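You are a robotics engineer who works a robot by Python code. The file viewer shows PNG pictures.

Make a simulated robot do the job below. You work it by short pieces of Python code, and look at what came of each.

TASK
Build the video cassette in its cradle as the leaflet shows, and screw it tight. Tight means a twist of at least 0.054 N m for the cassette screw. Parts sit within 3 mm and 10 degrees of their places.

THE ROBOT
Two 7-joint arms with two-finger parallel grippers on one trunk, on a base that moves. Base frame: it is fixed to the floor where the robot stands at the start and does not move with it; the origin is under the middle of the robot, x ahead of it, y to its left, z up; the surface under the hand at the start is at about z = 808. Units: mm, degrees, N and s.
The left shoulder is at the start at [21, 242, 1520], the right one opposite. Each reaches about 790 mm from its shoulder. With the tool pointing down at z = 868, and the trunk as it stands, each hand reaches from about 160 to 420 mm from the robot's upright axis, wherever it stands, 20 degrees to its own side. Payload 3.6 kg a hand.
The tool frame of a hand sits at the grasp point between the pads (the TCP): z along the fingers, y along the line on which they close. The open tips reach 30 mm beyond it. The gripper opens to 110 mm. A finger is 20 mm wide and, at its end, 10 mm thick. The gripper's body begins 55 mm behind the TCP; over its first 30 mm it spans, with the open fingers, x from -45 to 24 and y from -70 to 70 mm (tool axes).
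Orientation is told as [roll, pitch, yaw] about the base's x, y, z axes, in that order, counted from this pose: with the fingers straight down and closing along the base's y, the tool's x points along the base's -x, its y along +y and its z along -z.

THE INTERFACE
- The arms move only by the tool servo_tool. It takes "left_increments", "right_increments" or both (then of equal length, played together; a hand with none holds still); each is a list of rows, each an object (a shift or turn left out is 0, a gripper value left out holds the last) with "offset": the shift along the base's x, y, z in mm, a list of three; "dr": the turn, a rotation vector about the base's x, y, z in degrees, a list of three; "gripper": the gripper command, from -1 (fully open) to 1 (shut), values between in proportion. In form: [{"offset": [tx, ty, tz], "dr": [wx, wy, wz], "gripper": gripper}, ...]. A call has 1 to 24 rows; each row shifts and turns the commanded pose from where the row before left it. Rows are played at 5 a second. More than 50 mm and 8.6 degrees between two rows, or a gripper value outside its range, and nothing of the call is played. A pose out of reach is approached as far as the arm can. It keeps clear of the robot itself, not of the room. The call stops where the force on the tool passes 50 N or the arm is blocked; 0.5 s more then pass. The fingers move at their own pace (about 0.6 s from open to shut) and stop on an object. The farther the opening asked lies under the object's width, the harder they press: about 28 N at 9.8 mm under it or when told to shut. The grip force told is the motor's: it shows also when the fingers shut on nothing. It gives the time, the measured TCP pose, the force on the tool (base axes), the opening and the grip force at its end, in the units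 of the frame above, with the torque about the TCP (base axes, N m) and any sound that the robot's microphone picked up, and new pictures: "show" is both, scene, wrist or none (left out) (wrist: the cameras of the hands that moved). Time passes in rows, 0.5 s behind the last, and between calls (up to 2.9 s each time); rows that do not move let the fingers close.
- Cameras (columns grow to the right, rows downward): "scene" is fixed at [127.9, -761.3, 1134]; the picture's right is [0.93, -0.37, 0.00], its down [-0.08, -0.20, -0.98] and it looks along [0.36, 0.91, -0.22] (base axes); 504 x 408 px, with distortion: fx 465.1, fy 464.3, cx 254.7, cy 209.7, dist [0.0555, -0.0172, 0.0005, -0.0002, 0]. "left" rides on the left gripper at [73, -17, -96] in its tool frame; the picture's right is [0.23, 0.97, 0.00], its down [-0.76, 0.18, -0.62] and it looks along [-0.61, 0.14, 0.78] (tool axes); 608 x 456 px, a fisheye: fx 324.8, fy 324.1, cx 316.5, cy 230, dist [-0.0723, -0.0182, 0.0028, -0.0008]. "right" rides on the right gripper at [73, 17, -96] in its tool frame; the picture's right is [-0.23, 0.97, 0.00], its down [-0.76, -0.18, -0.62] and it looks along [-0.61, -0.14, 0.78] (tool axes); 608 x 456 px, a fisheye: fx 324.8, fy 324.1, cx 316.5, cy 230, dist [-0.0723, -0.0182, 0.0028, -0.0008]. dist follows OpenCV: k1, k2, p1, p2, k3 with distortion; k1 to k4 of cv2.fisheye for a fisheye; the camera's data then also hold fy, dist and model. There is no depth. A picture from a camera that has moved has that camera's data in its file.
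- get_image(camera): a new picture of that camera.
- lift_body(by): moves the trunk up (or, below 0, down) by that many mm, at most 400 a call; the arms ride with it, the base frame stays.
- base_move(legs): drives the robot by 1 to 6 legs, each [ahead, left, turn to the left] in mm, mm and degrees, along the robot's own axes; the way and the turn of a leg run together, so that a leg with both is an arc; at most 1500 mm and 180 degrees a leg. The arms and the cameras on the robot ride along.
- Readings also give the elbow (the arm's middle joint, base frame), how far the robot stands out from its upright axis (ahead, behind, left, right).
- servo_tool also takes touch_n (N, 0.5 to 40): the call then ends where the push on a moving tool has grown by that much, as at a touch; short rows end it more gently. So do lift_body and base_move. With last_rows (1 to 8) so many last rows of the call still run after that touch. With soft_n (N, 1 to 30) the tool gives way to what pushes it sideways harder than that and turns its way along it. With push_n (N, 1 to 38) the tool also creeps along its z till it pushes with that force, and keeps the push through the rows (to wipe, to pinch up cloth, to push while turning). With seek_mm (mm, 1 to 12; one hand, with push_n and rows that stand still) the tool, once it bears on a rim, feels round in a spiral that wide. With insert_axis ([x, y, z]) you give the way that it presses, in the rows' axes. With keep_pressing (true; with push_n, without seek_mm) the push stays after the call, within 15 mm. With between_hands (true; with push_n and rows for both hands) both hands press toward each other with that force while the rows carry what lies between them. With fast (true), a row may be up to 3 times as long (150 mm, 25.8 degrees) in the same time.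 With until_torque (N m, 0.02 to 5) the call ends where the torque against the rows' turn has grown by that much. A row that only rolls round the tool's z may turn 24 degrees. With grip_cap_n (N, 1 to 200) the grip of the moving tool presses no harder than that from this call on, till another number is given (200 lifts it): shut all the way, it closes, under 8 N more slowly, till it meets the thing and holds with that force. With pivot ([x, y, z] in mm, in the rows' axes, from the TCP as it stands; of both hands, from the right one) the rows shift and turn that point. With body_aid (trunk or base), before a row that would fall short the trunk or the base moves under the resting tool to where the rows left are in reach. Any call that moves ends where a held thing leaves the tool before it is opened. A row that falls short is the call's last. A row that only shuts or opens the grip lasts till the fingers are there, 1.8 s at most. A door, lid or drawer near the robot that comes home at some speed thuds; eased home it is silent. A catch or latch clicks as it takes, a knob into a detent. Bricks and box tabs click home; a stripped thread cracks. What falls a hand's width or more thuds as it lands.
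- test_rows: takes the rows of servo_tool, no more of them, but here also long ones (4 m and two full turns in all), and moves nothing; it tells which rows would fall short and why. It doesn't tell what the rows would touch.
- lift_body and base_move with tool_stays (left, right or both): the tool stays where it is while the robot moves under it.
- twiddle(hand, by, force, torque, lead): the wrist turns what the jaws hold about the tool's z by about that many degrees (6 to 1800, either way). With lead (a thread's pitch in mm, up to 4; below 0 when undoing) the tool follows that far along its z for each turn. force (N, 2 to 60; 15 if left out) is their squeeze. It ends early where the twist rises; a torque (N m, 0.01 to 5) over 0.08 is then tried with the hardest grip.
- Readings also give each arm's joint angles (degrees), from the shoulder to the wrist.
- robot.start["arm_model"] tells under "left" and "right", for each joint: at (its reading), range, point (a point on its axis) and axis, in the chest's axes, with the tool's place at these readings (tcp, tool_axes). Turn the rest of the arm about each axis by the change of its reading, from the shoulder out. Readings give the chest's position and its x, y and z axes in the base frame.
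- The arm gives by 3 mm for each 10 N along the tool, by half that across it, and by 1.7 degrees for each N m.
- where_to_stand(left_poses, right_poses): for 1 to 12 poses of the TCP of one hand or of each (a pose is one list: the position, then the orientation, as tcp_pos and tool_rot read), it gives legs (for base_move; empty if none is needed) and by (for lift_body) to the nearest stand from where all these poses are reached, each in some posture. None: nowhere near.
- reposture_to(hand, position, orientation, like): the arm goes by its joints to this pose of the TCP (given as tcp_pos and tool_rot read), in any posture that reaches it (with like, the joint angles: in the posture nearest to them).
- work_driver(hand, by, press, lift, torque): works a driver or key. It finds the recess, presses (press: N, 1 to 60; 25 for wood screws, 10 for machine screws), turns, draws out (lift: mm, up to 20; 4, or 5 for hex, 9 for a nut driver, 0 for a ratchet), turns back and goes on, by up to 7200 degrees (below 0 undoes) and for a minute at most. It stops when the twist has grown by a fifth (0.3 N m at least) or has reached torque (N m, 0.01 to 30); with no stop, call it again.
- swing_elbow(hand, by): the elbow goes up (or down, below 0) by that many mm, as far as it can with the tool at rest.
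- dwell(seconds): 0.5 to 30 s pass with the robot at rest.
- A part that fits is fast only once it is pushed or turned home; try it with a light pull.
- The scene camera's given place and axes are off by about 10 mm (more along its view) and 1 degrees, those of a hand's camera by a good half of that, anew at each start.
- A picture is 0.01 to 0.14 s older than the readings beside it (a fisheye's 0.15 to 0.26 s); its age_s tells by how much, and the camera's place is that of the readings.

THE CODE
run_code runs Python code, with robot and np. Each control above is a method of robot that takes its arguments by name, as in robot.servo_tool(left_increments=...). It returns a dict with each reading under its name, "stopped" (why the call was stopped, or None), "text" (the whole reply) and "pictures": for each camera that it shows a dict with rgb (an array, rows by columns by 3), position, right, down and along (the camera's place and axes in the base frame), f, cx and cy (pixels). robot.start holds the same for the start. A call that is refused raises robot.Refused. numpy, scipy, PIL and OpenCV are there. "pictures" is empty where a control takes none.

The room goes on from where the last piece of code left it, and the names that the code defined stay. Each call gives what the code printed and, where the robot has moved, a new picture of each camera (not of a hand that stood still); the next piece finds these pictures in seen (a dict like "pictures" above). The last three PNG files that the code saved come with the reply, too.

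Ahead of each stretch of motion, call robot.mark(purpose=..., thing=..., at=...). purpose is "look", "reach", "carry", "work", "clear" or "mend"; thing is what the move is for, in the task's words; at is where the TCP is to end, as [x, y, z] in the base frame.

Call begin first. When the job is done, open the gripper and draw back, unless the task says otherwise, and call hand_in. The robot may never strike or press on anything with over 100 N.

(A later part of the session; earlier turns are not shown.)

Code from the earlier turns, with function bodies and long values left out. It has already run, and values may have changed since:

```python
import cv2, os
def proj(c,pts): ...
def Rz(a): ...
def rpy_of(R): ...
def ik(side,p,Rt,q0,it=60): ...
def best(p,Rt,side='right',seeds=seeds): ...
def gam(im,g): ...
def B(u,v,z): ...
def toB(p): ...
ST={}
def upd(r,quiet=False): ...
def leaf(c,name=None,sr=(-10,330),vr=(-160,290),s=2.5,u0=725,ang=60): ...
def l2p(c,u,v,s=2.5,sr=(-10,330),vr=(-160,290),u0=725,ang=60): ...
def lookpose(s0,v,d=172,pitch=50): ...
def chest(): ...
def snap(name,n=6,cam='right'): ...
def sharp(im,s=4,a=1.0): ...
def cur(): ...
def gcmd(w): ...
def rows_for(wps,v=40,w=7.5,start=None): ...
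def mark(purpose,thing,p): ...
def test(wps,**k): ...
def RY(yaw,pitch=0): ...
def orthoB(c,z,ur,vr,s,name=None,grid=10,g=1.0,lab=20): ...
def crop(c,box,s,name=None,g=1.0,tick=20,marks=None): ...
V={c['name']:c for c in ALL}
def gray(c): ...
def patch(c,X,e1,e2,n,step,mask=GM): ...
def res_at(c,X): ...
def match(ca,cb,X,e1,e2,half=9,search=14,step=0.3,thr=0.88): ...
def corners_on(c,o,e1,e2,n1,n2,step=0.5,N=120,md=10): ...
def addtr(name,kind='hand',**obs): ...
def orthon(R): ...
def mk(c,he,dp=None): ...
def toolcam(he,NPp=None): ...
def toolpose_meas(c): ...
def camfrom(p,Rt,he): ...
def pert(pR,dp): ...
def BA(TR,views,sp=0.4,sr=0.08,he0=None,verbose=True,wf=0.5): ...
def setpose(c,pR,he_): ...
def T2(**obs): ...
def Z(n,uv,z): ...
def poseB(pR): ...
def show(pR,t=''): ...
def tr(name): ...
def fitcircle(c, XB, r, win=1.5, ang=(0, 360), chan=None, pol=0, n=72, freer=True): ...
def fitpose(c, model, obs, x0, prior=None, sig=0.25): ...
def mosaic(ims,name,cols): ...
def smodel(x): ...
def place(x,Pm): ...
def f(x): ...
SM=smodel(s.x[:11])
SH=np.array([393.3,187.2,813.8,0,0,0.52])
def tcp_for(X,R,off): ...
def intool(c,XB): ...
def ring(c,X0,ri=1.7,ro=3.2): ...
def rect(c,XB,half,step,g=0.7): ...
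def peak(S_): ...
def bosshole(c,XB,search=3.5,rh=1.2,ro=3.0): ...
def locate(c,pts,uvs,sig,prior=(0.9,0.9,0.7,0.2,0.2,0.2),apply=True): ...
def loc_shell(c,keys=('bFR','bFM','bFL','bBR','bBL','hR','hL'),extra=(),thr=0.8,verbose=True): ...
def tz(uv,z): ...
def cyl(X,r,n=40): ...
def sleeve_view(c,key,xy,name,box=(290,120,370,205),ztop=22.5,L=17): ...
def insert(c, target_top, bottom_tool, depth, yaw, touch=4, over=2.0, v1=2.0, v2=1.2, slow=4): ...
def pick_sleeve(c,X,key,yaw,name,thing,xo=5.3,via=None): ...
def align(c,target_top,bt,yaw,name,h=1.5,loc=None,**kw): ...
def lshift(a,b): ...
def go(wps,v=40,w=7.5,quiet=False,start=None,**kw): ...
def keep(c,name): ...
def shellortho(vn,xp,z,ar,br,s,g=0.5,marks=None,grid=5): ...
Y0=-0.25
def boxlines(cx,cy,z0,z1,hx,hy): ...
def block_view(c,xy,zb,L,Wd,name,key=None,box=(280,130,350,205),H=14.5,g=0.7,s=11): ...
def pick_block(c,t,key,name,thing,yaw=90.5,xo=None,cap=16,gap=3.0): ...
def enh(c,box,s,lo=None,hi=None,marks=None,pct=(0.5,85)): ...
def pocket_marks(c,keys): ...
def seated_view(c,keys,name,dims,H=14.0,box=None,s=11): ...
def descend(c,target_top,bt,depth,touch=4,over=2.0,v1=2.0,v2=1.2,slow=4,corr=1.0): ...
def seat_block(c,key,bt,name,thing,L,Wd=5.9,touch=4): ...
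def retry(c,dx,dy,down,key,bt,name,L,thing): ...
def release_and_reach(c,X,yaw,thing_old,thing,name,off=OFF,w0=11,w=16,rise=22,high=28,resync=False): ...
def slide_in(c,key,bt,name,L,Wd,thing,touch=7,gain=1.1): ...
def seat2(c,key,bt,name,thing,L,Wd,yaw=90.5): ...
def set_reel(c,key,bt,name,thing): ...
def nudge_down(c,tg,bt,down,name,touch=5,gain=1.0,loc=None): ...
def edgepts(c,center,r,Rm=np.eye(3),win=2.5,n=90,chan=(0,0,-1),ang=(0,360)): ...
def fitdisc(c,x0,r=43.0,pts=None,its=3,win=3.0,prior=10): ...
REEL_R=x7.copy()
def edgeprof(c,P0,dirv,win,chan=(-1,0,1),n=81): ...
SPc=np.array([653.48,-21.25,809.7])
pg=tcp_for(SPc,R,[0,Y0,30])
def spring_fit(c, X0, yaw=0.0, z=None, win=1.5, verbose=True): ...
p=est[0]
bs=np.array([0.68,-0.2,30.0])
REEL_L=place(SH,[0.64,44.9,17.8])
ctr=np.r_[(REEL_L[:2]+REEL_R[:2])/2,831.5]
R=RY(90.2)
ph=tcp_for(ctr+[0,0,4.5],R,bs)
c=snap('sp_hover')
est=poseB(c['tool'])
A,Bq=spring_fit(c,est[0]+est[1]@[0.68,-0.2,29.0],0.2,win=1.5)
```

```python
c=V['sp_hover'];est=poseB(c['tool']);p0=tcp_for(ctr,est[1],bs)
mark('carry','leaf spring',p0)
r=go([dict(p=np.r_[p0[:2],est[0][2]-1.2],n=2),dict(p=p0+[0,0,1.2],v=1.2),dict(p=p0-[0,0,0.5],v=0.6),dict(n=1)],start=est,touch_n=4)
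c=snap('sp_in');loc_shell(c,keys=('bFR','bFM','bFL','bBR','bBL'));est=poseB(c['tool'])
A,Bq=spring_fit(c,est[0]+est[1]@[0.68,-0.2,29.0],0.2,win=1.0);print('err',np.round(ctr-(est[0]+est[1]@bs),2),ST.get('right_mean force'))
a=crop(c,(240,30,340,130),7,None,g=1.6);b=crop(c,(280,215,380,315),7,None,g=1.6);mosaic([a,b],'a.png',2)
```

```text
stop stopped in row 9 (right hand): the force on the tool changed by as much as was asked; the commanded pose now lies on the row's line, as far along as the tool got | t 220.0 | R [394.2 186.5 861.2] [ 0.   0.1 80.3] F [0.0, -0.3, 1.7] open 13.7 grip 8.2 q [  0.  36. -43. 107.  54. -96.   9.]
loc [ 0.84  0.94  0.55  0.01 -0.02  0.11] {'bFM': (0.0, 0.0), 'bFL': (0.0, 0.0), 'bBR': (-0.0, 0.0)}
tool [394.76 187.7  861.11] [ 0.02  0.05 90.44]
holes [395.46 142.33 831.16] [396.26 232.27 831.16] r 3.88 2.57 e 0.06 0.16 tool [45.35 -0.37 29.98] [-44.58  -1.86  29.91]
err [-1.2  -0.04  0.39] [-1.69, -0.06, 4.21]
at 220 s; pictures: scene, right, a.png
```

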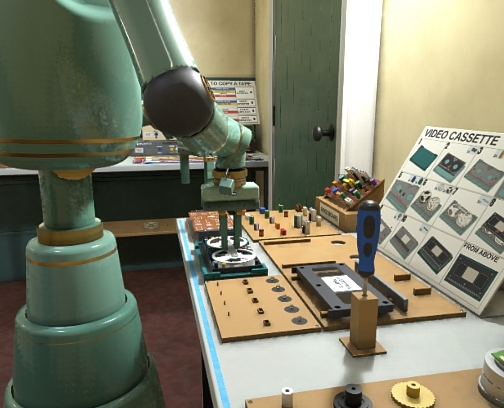

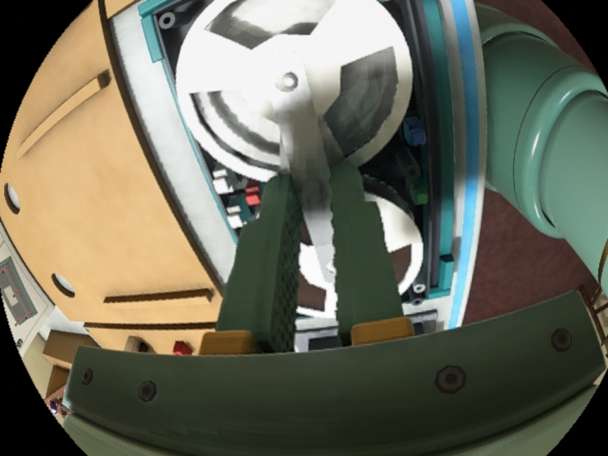

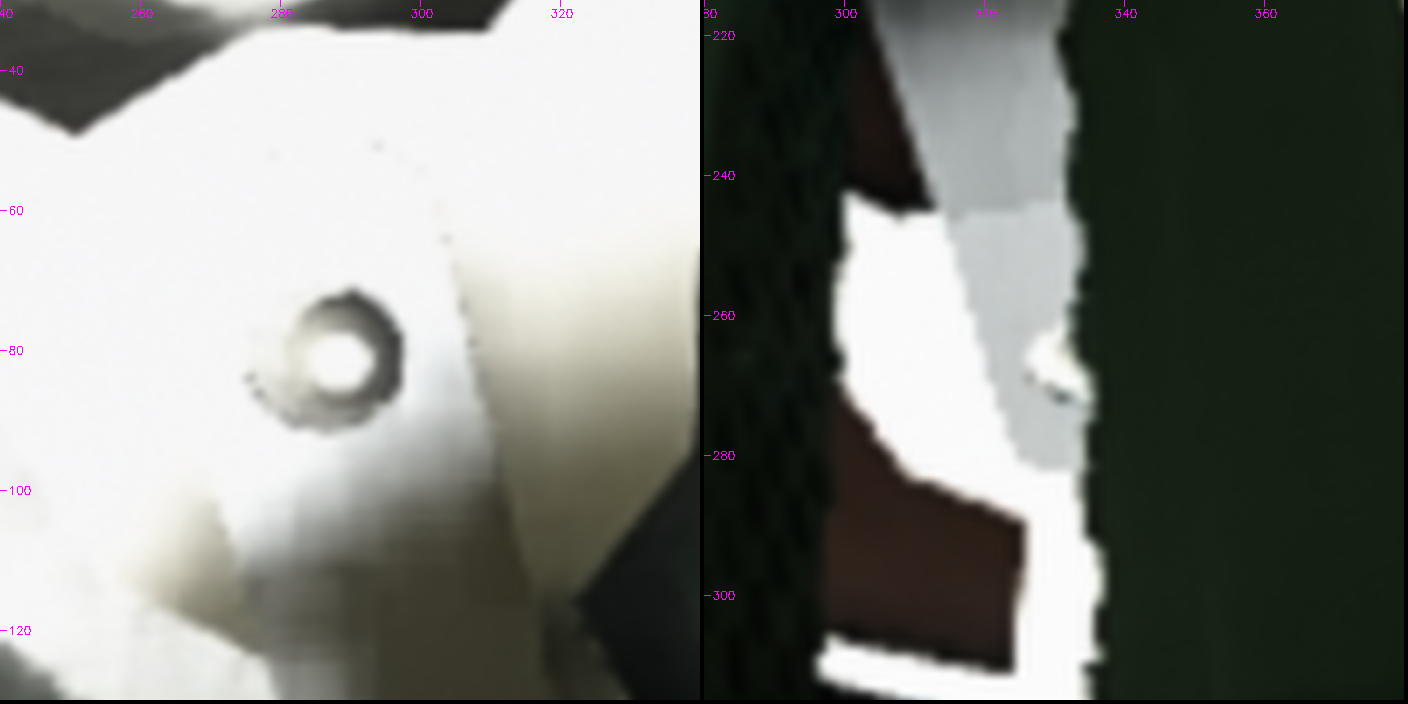

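```python
ims=[orthoB(V[k],829,(470,640),(-140,80),4,None,g=0.7) for k in ('sp_pre','sp_lift','fell2','fell5')]
mosaic(ims,'a.png',2)
```

```text
at 220 s; pictures: a.png
```

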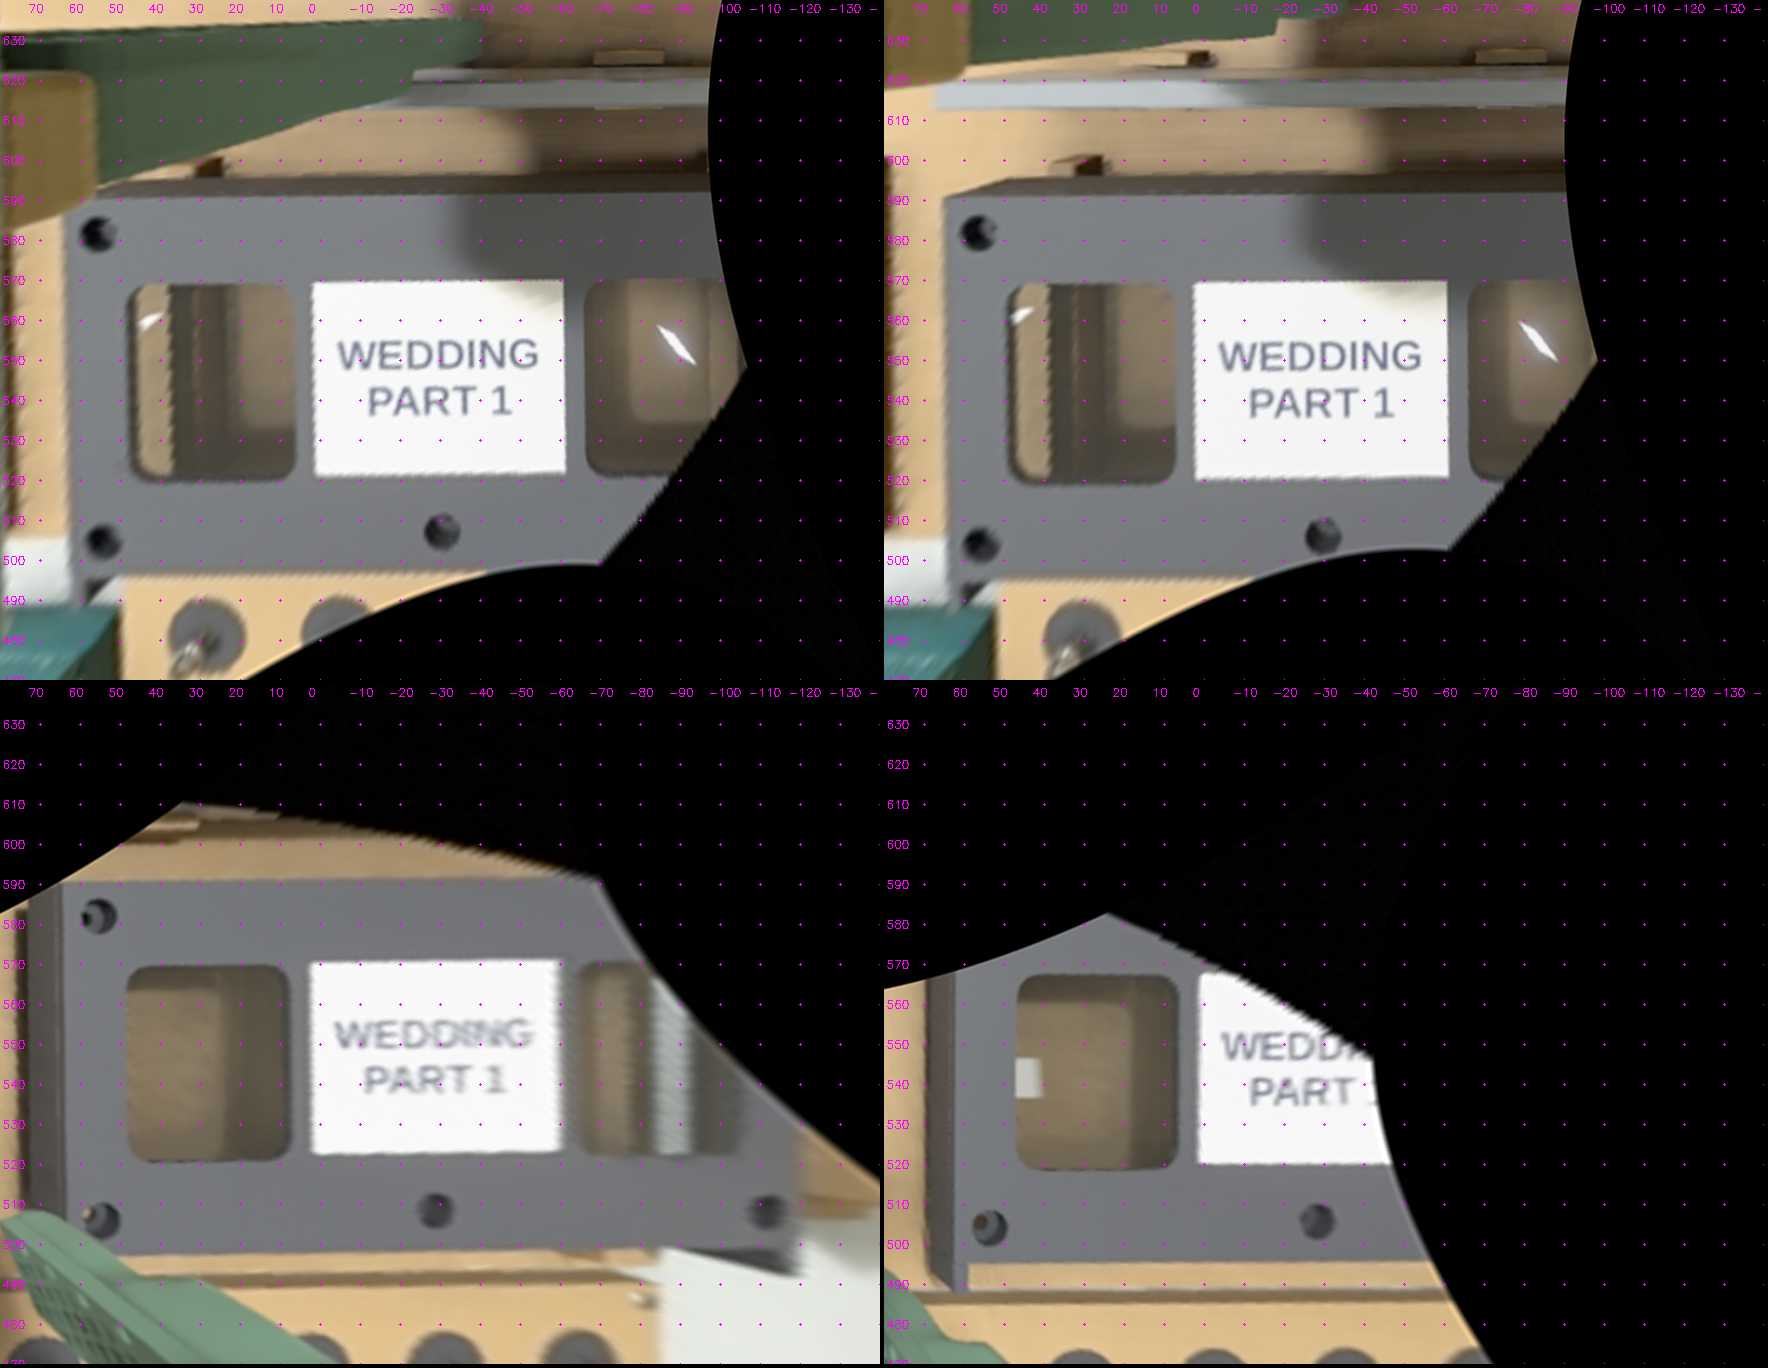

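```python
c=V['sp_in'];est=poseB(c['tool']);p=est[0]
mark('clear','leaf spring',p+[0,0,18])
r=go([dict(p=p+[0,0,0.3],g=gcmd(22)),dict(n=1),dict(p=p+[0,0,6],v=6),dict(p=p+[0,0,16],g=gcmd(40),v=12)],start=est)
c=snap('sp_done');loc_shell(c,keys=('bFR','bFM','bFL','bBR','bBL'));est=poseB(c['tool'])
A,Bq=spring_fit(c,np.r_[ctr[:2],832.6],0.2,win=1.5)
crop(c,(100,0,560,350),2.6,'a.png',g=1.3)
orthoB(c,832.6,(365,420),(115,260),8,'b.png',g=2.0)
```

```text
stop None | t 221.2 | R [394.1 187.1 876.7] [ 0.   0.1 80.3] F [0.6, 0.3, -0.3] open 39.9 grip 0.1 q [   0.   38.  -42.  111.   56. -100.   11.]
loc [ 0.85  0.89 -1.33  0.02 -0.01  0.18] {'bFM': (-0.2, 0.1), 'bBR': (0.0, -0.1), 'bBL': (0.2, -0.0)}
tool [394.43 187.8  874.64] [ 0.01  0.02 90.5 ]
holes [395.24 142.02 832.5 ] [394.17 231.96 832.5 ] r 3.8 3.29 e 0.08 0.17 tool [45.77 -0.41 42.16] [-44.17  -0.13  42.13]
at 221 s; pictures: scene, right, a.png, b.png
```

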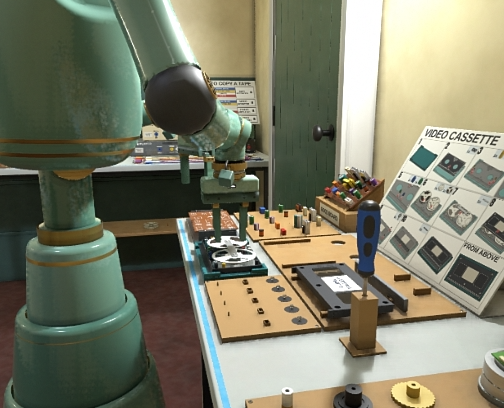

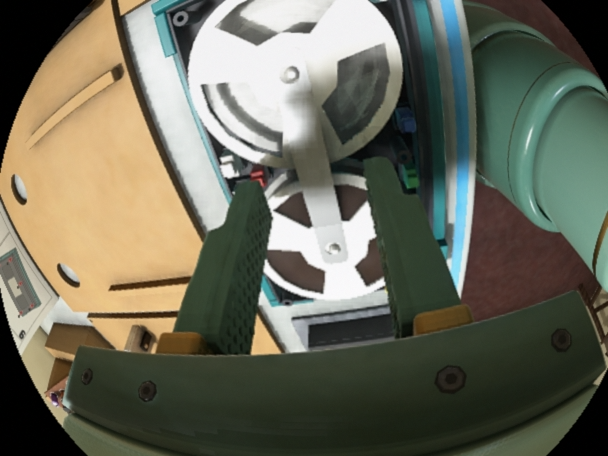

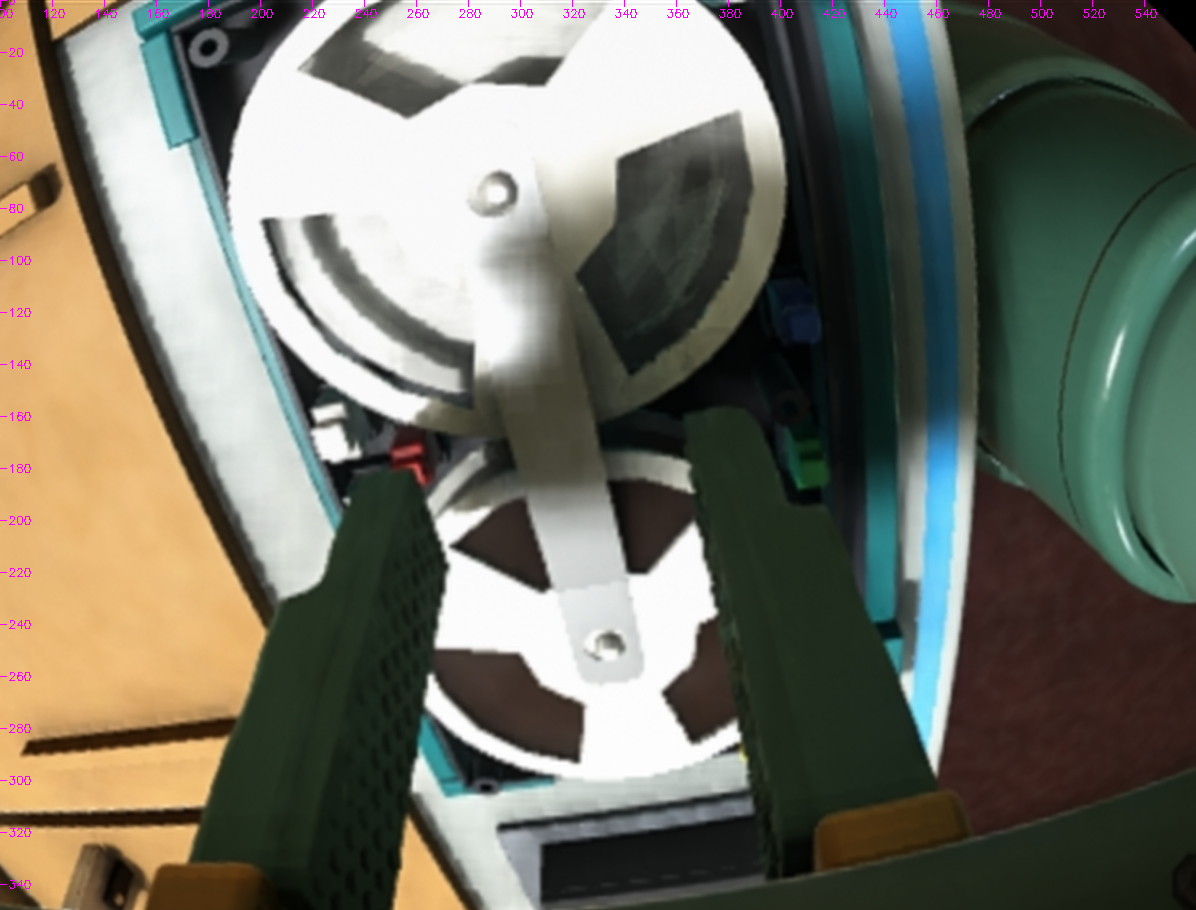

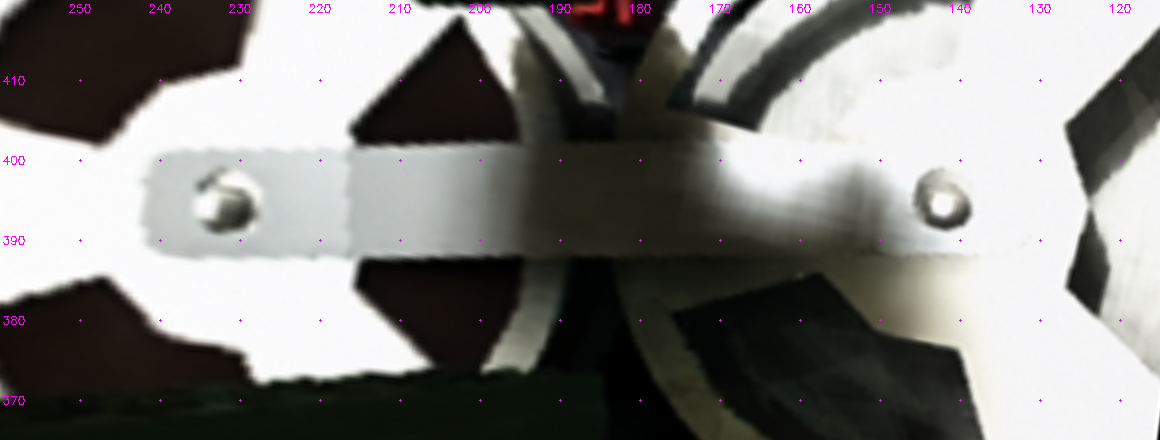

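```python
c=V['sp_done'];est=poseB(c['tool']);p=est[0]
R=RY(90.6);pt=tcp_for([543.7,-30,828+8],R,[0,Y0,30]);mark('reach','upper shell',pt-[0,0,19])
r=go([dict(p=p+[12,-16,6],g=gcmd(50),v=20),dict(p=pt+[-18,26,14],R=R,g=gcmd(104),v=42),dict(p=pt+[-3,4,6],v=20),dict(p=pt+[0,0,1.5],v=6),dict(p=pt,v=2),dict(n=1)],start=est)
c=snap('up_pre');show(poseB(c['tool']));print(pt,toB(ST['right_elbow']))
crop(c,(0,0,608,456),2,'a.png',g=0.7)
orthoB(c,828,(470,640),(-140,80),5,'b.png',g=0.7)
```

```text
stop None | t 224.1 | R [543.1 -31.8 868.4] [ 0.2 -0.2 80.9] F [1.2, 1.1, -0.5] open 104.0 grip 0.1 q [ -0.  59. -28.  84.  78. -71. -36.]
 [543.77 -29.3  868.44] [ 0.22 -0.18 90.88]
[543.45  -30.003 866.   ] [ 328.972 -150.156 1214.6  ]
at 224 s; pictures: scene, right, a.png, b.png
```

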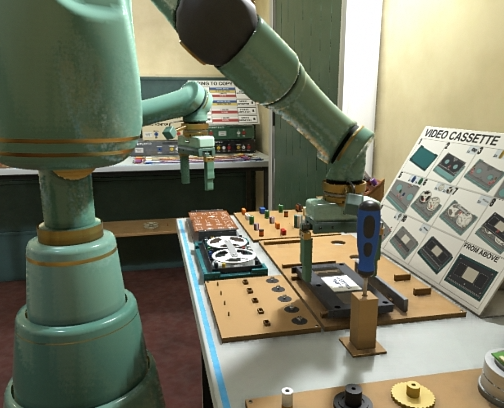

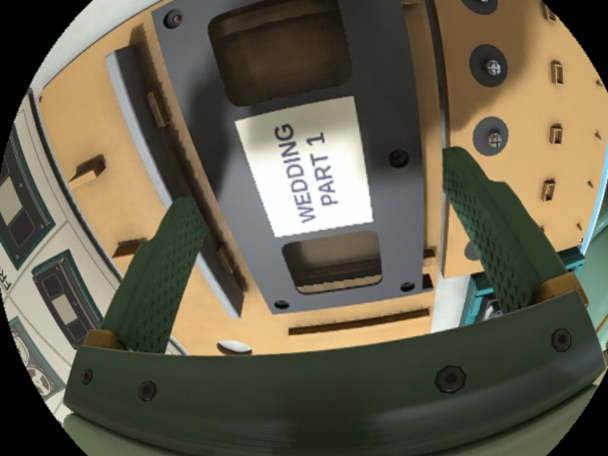

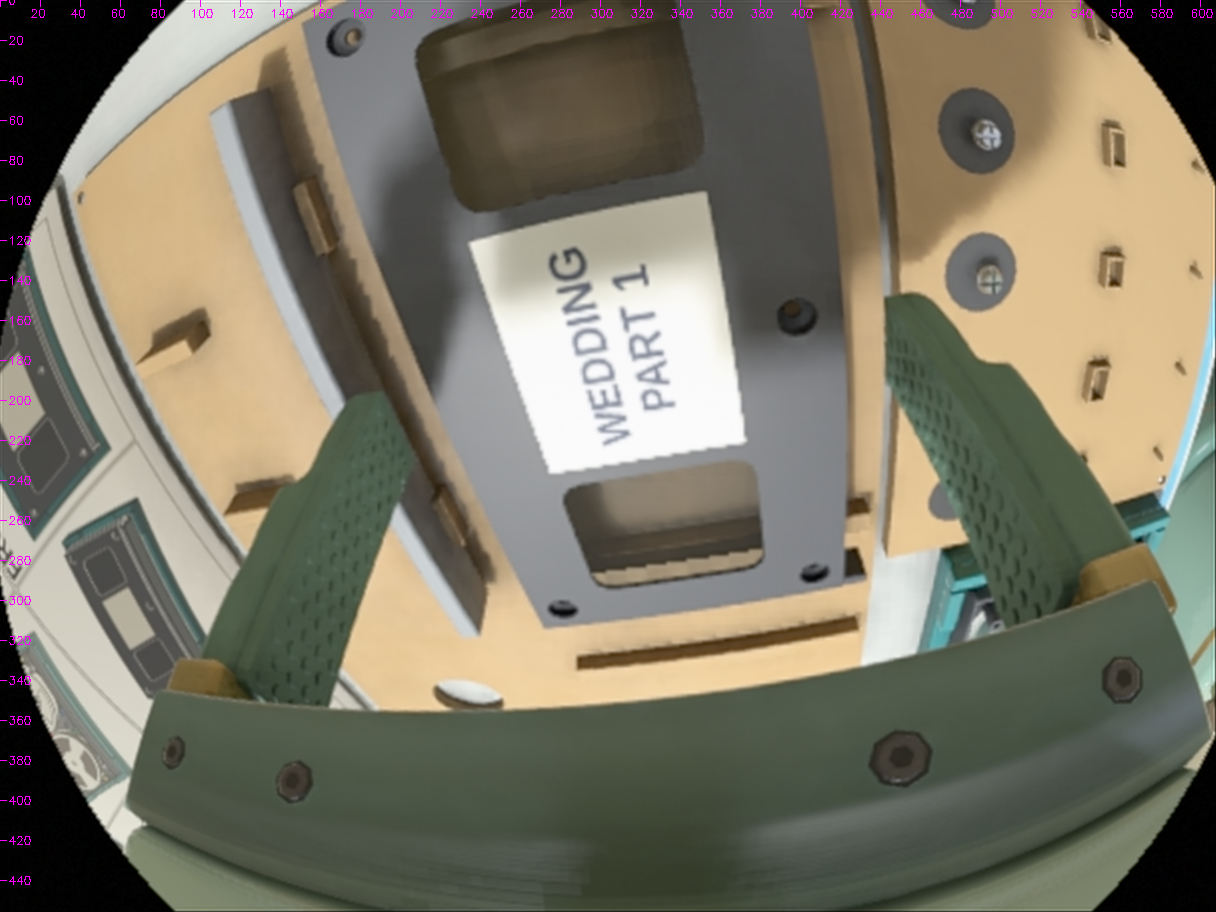

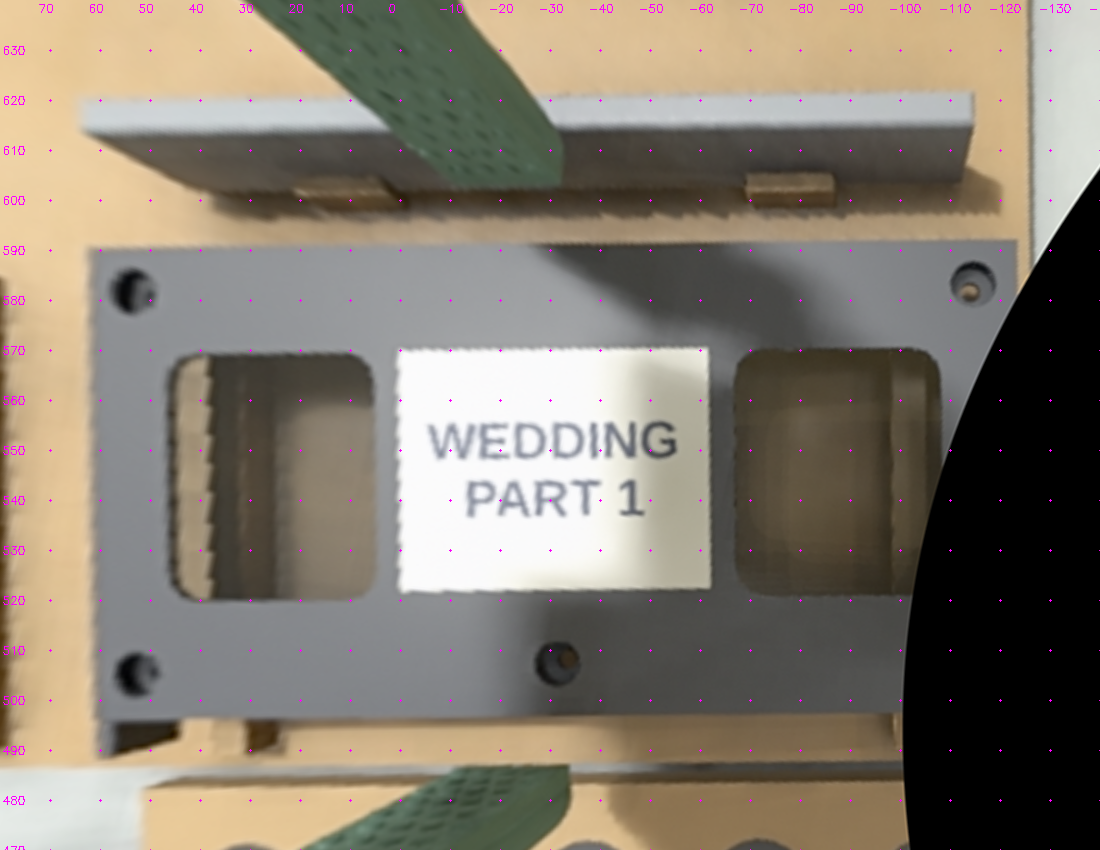

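```python
UM={k:np.array([SM[k][0],SM[k][1],0.]) for k in ('bBR','bBL','bFR','bFL','bFM')}
def cbore(c,X,r=4.35,win=1.2):
    return fitcircle(c,X,r,win,chan=(1,1,1),pol=1)
def fit_upper(c,x0,keys=('bBR','bBL','bFL','bFM','bFR'),prior=(20,20,20,0.4,0.4,5),win=1.8,verbose=True):
    x=np.array(x0,float)
    for it in range(3):
        obs={};info={}
        for k in keys:
            X=place(x,UM[k]);q=proj(c,B(*X))
            if not(8<q[0]<600 and 8<q[1]<345): continue
            Y,rr,e=cbore(c,X,4.35,win if it==0 else 1.0)
            info[k]=(round(rr,2),round(e,2))
            if abs(rr-4.35)<0.45 and e<0.25: obs[k]=proj(c,B(*Y))
        x,res=fitpose(c,UM,obs,np.r_[x[:3],x0[3:5],x[5]],prior=prior)
    if verbose: print('upper',np.round(x,2),info,dict(zip(obs,res.tolist())))
    c['ulm']=obs
    return x
c=V['up_pre'];UP=fit_upper(c,[545,-30.8,827.3,0,0,0.5])
print(intool(c,UP[:3]))
# wall edges
for b in (-80,-40,0,40,80):
    out=[]
    for a0 in (46.4,-48.6):
        d,pr=edgeprof(c,place(UP,[a0,b,0]),[1,0,0],3,n=121);s=pr[:,0]-pr[:,2];g=np.abs(np.gradient(cv2.GaussianBlur(s[:,None],(1,9),2)[:,0]));out.append(round(a0+d[g.argmax()],2))
    print(b,out)
```

```text
upper [545.23 -30.64 827.19   0.06   0.04   0.54] {'bBR': (np.float64(4.58), 0.06), 'bBL': (np.float64(4.36), 0.13), 'bFL': (np.float64(4.34), 0.13), 'bFM': (np.float64(4.54), 0.07)} {'bBR': [-0.01, -0.11], 'bBL': [0.18, 0.03], 'bFL': [-0.06, -0.01], 'bFM': [-0.1, 0.07]}
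[ 1.493 -1.594 41.245]
-80 [np.float64(46.5), np.float64(-51.6)]
-40 [np.float64(46.85), np.float64(-48.6)]
0 [np.float64(46.7), np.float64(-50.7)]
40 [np.float64(46.45), np.float64(-48.4)]
80 [np.float64(46.65), np.float64(-48.6)]
at 224 s; pictures: none, as the robot has not moved
```

```python
c=V['up_pre'];est=poseB(c['tool']);R=RY(90.3)
pg=tcp_for(place(UP,[-1.0,0,-10.8]),RY(90.54),[0,Y0,30]);print(pg);mark('reach','upper shell',pg)
r=go([dict(p=pg+[0,0,15],R=R,v=5),dict(p=pg+[0,0,3],v=5),dict(p=pg,v=2),dict(n=1)],start=est,touch_n=7)
c=snap('up_low');est=poseB(c['tool']);show(est);U2=fit_upper(c,UP);print(intool(c,place(U2,[-1,0,0])))
crop(c,(0,0,608,456),2,'a.png',g=0.7)
```

```text
[543.968 -30.642 846.389]
stop None | t 225.9 | R [543.5 -31.4 846.3] [ 0.2 -0.2 80.3] F [-0.8, -0.7, 0.3] open 104.0 grip 0.0 q [  1.  55. -29.  78.  76. -69. -39.]
 [544.12 -29.77 846.09] [ 0.27 -0.19 90.38]
upper [545.56 -29.48 827.95   0.13   0.04   0.58] {'bBR': (np.float64(4.58), 0.04), 'bBL': (np.float64(4.3), 0.16), 'bFL': (np.float64(4.37), 0.08), 'bFM': (np.float64(4.57), 0.08)} {'bBR': [-0.02, -0.07], 'bBL': [0.14, 0.01], 'bFL': [-0.05, -0.0], 'bFM': [-0.07, 0.04]}
[-0.223 -0.527 18.134]
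at 226 s; pictures: scene, right, a.png
```

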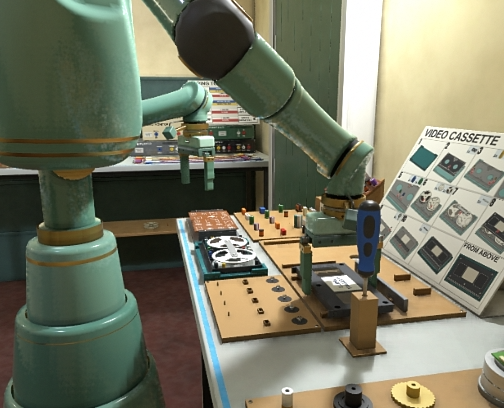

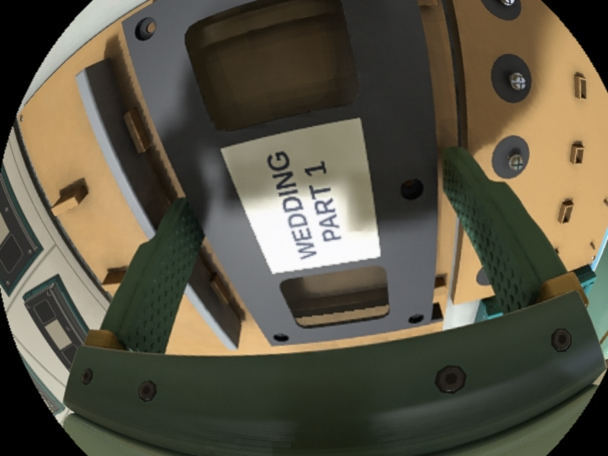

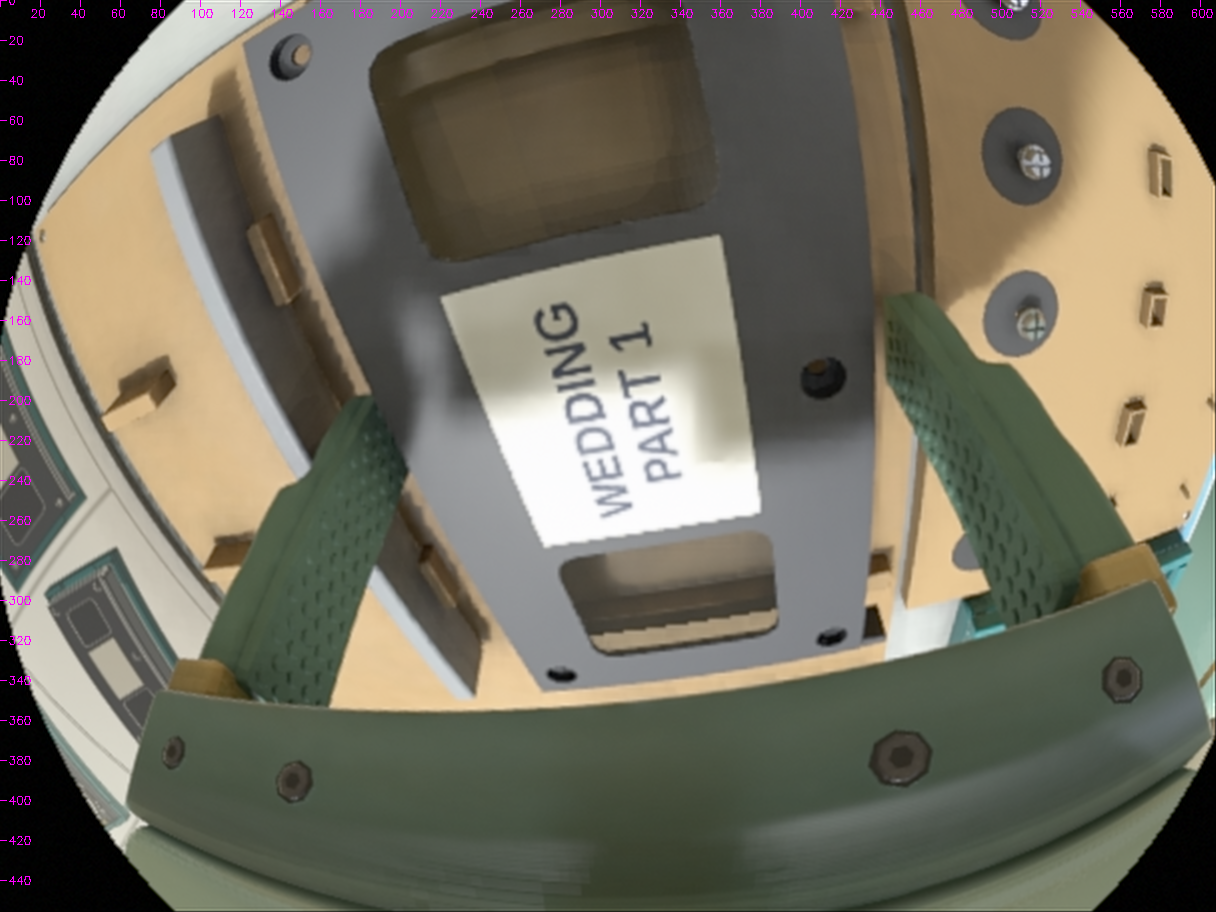

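```python
c=V['up_low'];est=poseB(c['tool']);p=est[0]
r=go([dict(p=p+[0,0,0.9]),dict(g=1.0),dict(n=2)],start=est,grip_cap_n=24)
c=snap('up_grip');est=poseB(c['tool']);U3=fit_upper(c,U2);bu=intool(c,U3[:3]);print(bu,'yaw in hand',U3[5]-(rpy_of(est[1])[2]-90))
assert 91<ST['right_opening']<96.5
p=est[0];R=RY(90.3)
HT=23.0;tgU=place(SH,[0,0,HT]);ph=tcp_for(tgU+[0,0,11],RY(90.5),bu);print(ph);mark('carry','upper shell',ph)
r=go([dict(p=p+[0,0,4],v=4),dict(p=p+[0,0,14],v=10),dict(p=p+[-8,10,32],v=22),dict(p=p+[-30,42,40],v=32),dict(p=ph+[24,-34,20],R=R,v=36),dict(p=ph+[4,-6,14],v=20),dict(p=ph+[0,0,3],v=7),dict(p=ph,v=2),dict(n=1)],start=est)
c=snap('up_hover');est=poseB(c['tool']);show(est);U4=fit_upper(c,np.r_[est[0]+est[1]@bu,0,0,0.5]);print(intool(c,U4[:3]))
crop(c,(0,0,608,456),2,'a.png',g=0.7)
crop(V['sp_hover'],(0,0,608,456),2,'b.png',g=0.7)
```

```text
stop None | t 227.4 | R [542.1 -33.3 847. ] [ 0.2 -0.2 80.3] F [0.7, 0.2, 0.9] open 94.8 grip 22.4 q [  1.  55. -29.  78.  76. -69. -39.]
upper [544.32 -30.25 828.42   0.17  -0.02   0.52] {'bBR': (np.float64(4.61), 0.03), 'bBL': (np.float64(4.26), 0.18), 'bFL': (np.float64(4.29), 0.18), 'bFM': (np.float64(4.55), 0.09)} {'bBR': [-0.01, -0.04], 'bBL': [0.06, -0.0], 'bFL': [0.01, -0.0], 'bFM': [-0.06, 0.04]}
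[-1.268 -1.099 18.72 ] yaw in hand 0.1783649339382798
[392.213 185.923 866.52 ]
stop stopped in row 11 (right hand): the held thing left the tool; the commanded pose is now the measured one | t 229.9 | R [457.9  86.  886. ] [-0.1  0.1 80.4] F [0.7, -0.8, -0.2] open 47.4 grip 0.1 q [ -3.  54. -34. 108.  65. -85.  -4.]
 [457.99  87.61 887.03] [-0.16  0.07 90.37]
upper [456.13  90.26 869.31   0.14  -0.06  -0.04] {'bBR': (np.float64(4.43), 0.19), 'bBL': (np.float64(4.12), 0.15), 'bFL': (np.float64(5.05), 0.11), 'bFM': (np.float64(4.43), 0.05)} {'bBR': [-0.01, 0.0], 'bBL': [-0.01, -0.02], 'bFM': [0.01, 0.01]}
[-2.679  1.894 17.72 ]
at 230 s; pictures: scene, right, a.png, b.png
```

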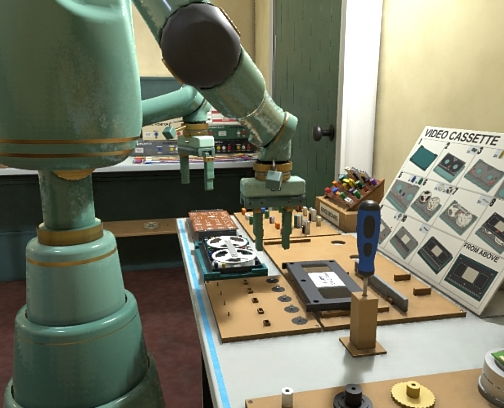

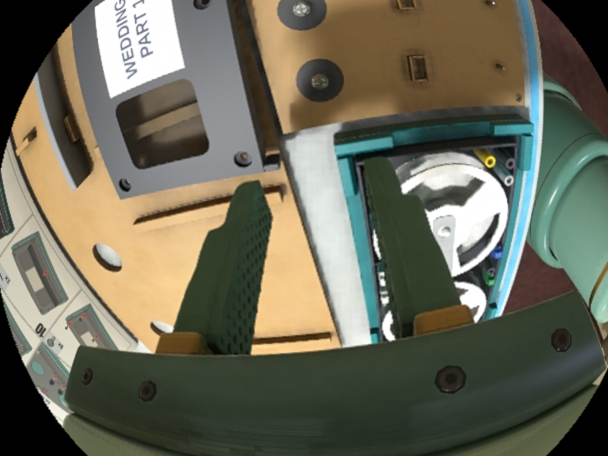

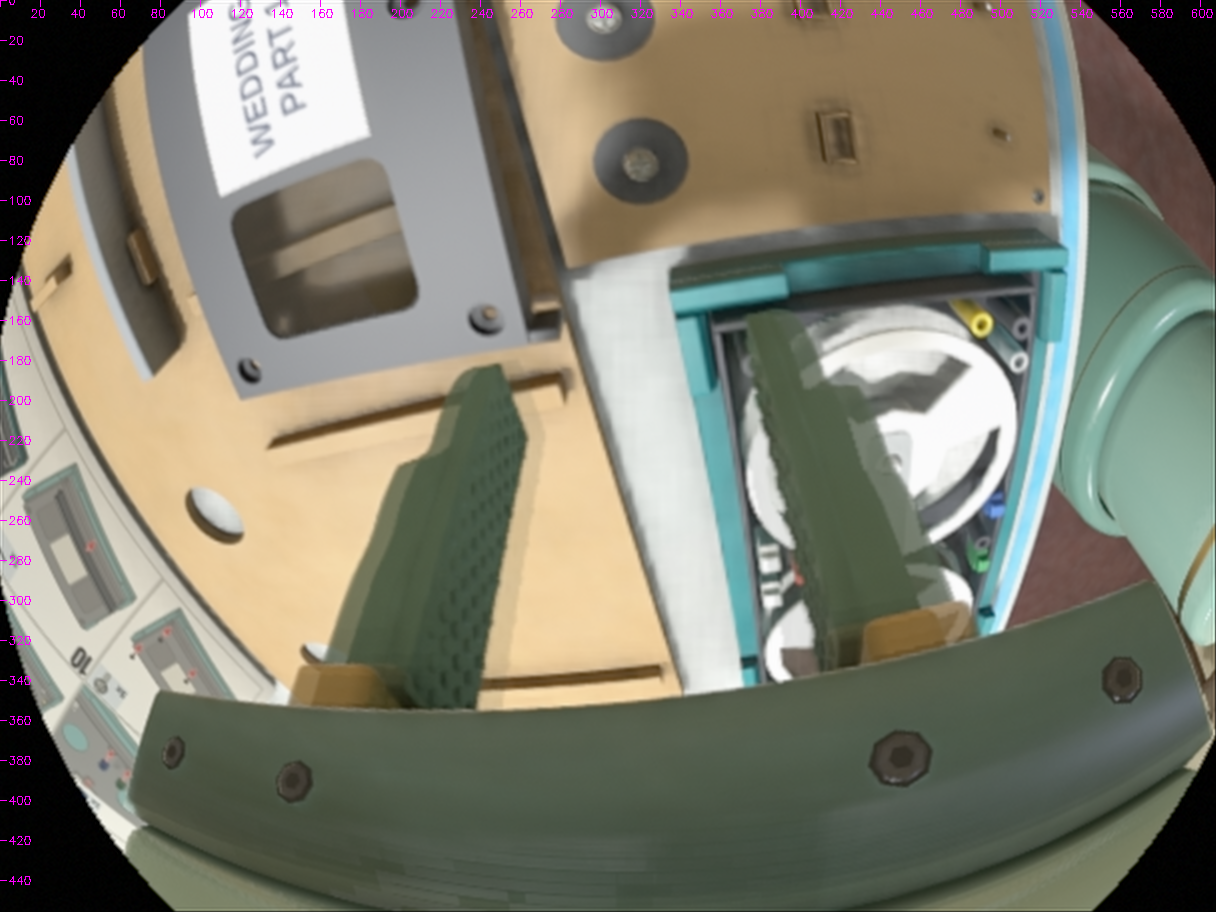

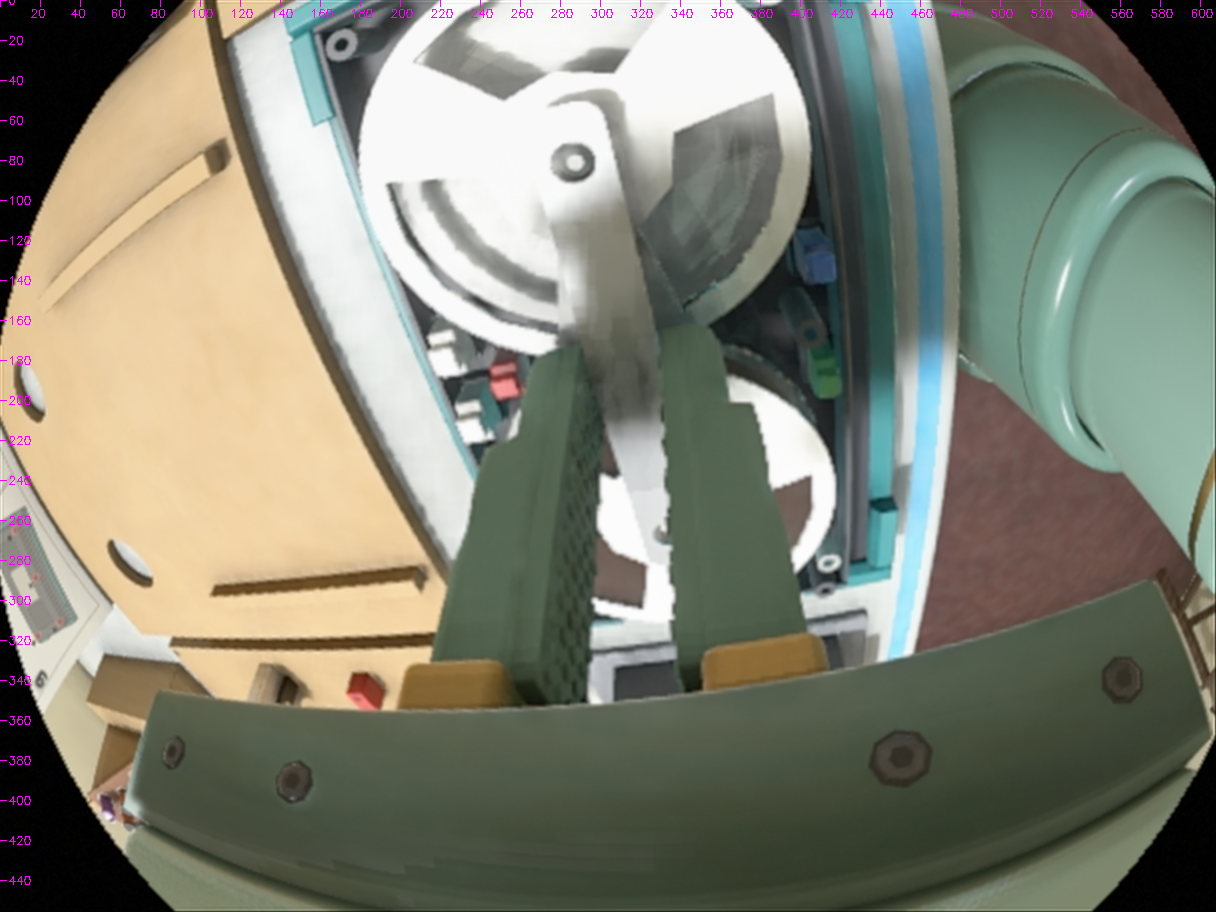

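```python
print(r['text'])
c=snap('up_fell');loc_shell(c,keys=('bFR','bFM','bFL','bBR','bBL'));print(ST['right_opening'])
orthoB(c,827.5,(420,640),(-60,130),5,'a.png',g=0.7)
s=snap('x',4,'scene');crop(s,(180,200,440,350),5,'b.png',g=0.7)
```

```text
time: 229.9
left_tcp_pos: [434.4, 417.7, 937.0]
left_tool_rot: [0.0, 0.0, 15.1]
left_ft_force: [0.3, 0.2, 0.3]
left_torque: [0.02, 0.01, -0.04]
left_opening: 110.0
left_finger_force: 0.1
left_joint angles: [8.6, -3.1, -29.7, 96.7, 49.0, -131.7, 78.1]
left_elbow: [153.1, 494.9, 1085.1]
right_tcp_pos: [465.9, 5.2, 886.0]
right_tool_rot: [-0.1, 0.1, 80.4]
right_ft_force: [0.7, -0.8, -0.2]
right_torque: [0.03, 0.0, -0.01]
right_opening: 47.4
right_finger_force: 0.1
right_joint angles: [-2.8, 53.6, -34.5, 107.6, 65.0, -85.1, -4.1]
right_elbow: [285.8, -191.8, 1190.9]
right joints allow a turn about the tool's z of: [220.0, -170.0]
trunk travel left (down, up): [-503.0, 261.0]
robot x, y, heading: [121.3, 266.3, 15.3]
stands out: [393.0, 297.0, 302.0, 563.0]
chest position: [130.4, 266.4, 1390.0]
chest axes: [[0.9653, 0.2596, -0.0272], [-0.2597, 0.9657, 0.0011], [0.0266, 0.006, 0.9996]]
stopped in row 11 (right hand): the held thing left the tool; the commanded pose is now the measured one
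loc [ 0.53 -0.18  1.38  0.04  0.05  0.1 ] {'bFR': (0.1, -0.1), 'bFM': (-0.0, 0.0), 'bBR': (-0.1, 0.1)}
tool [458.72  86.07 886.94] [-0.09  0.09 90.53]
47.4
at 231 s; pictures: a.png, b.png
```

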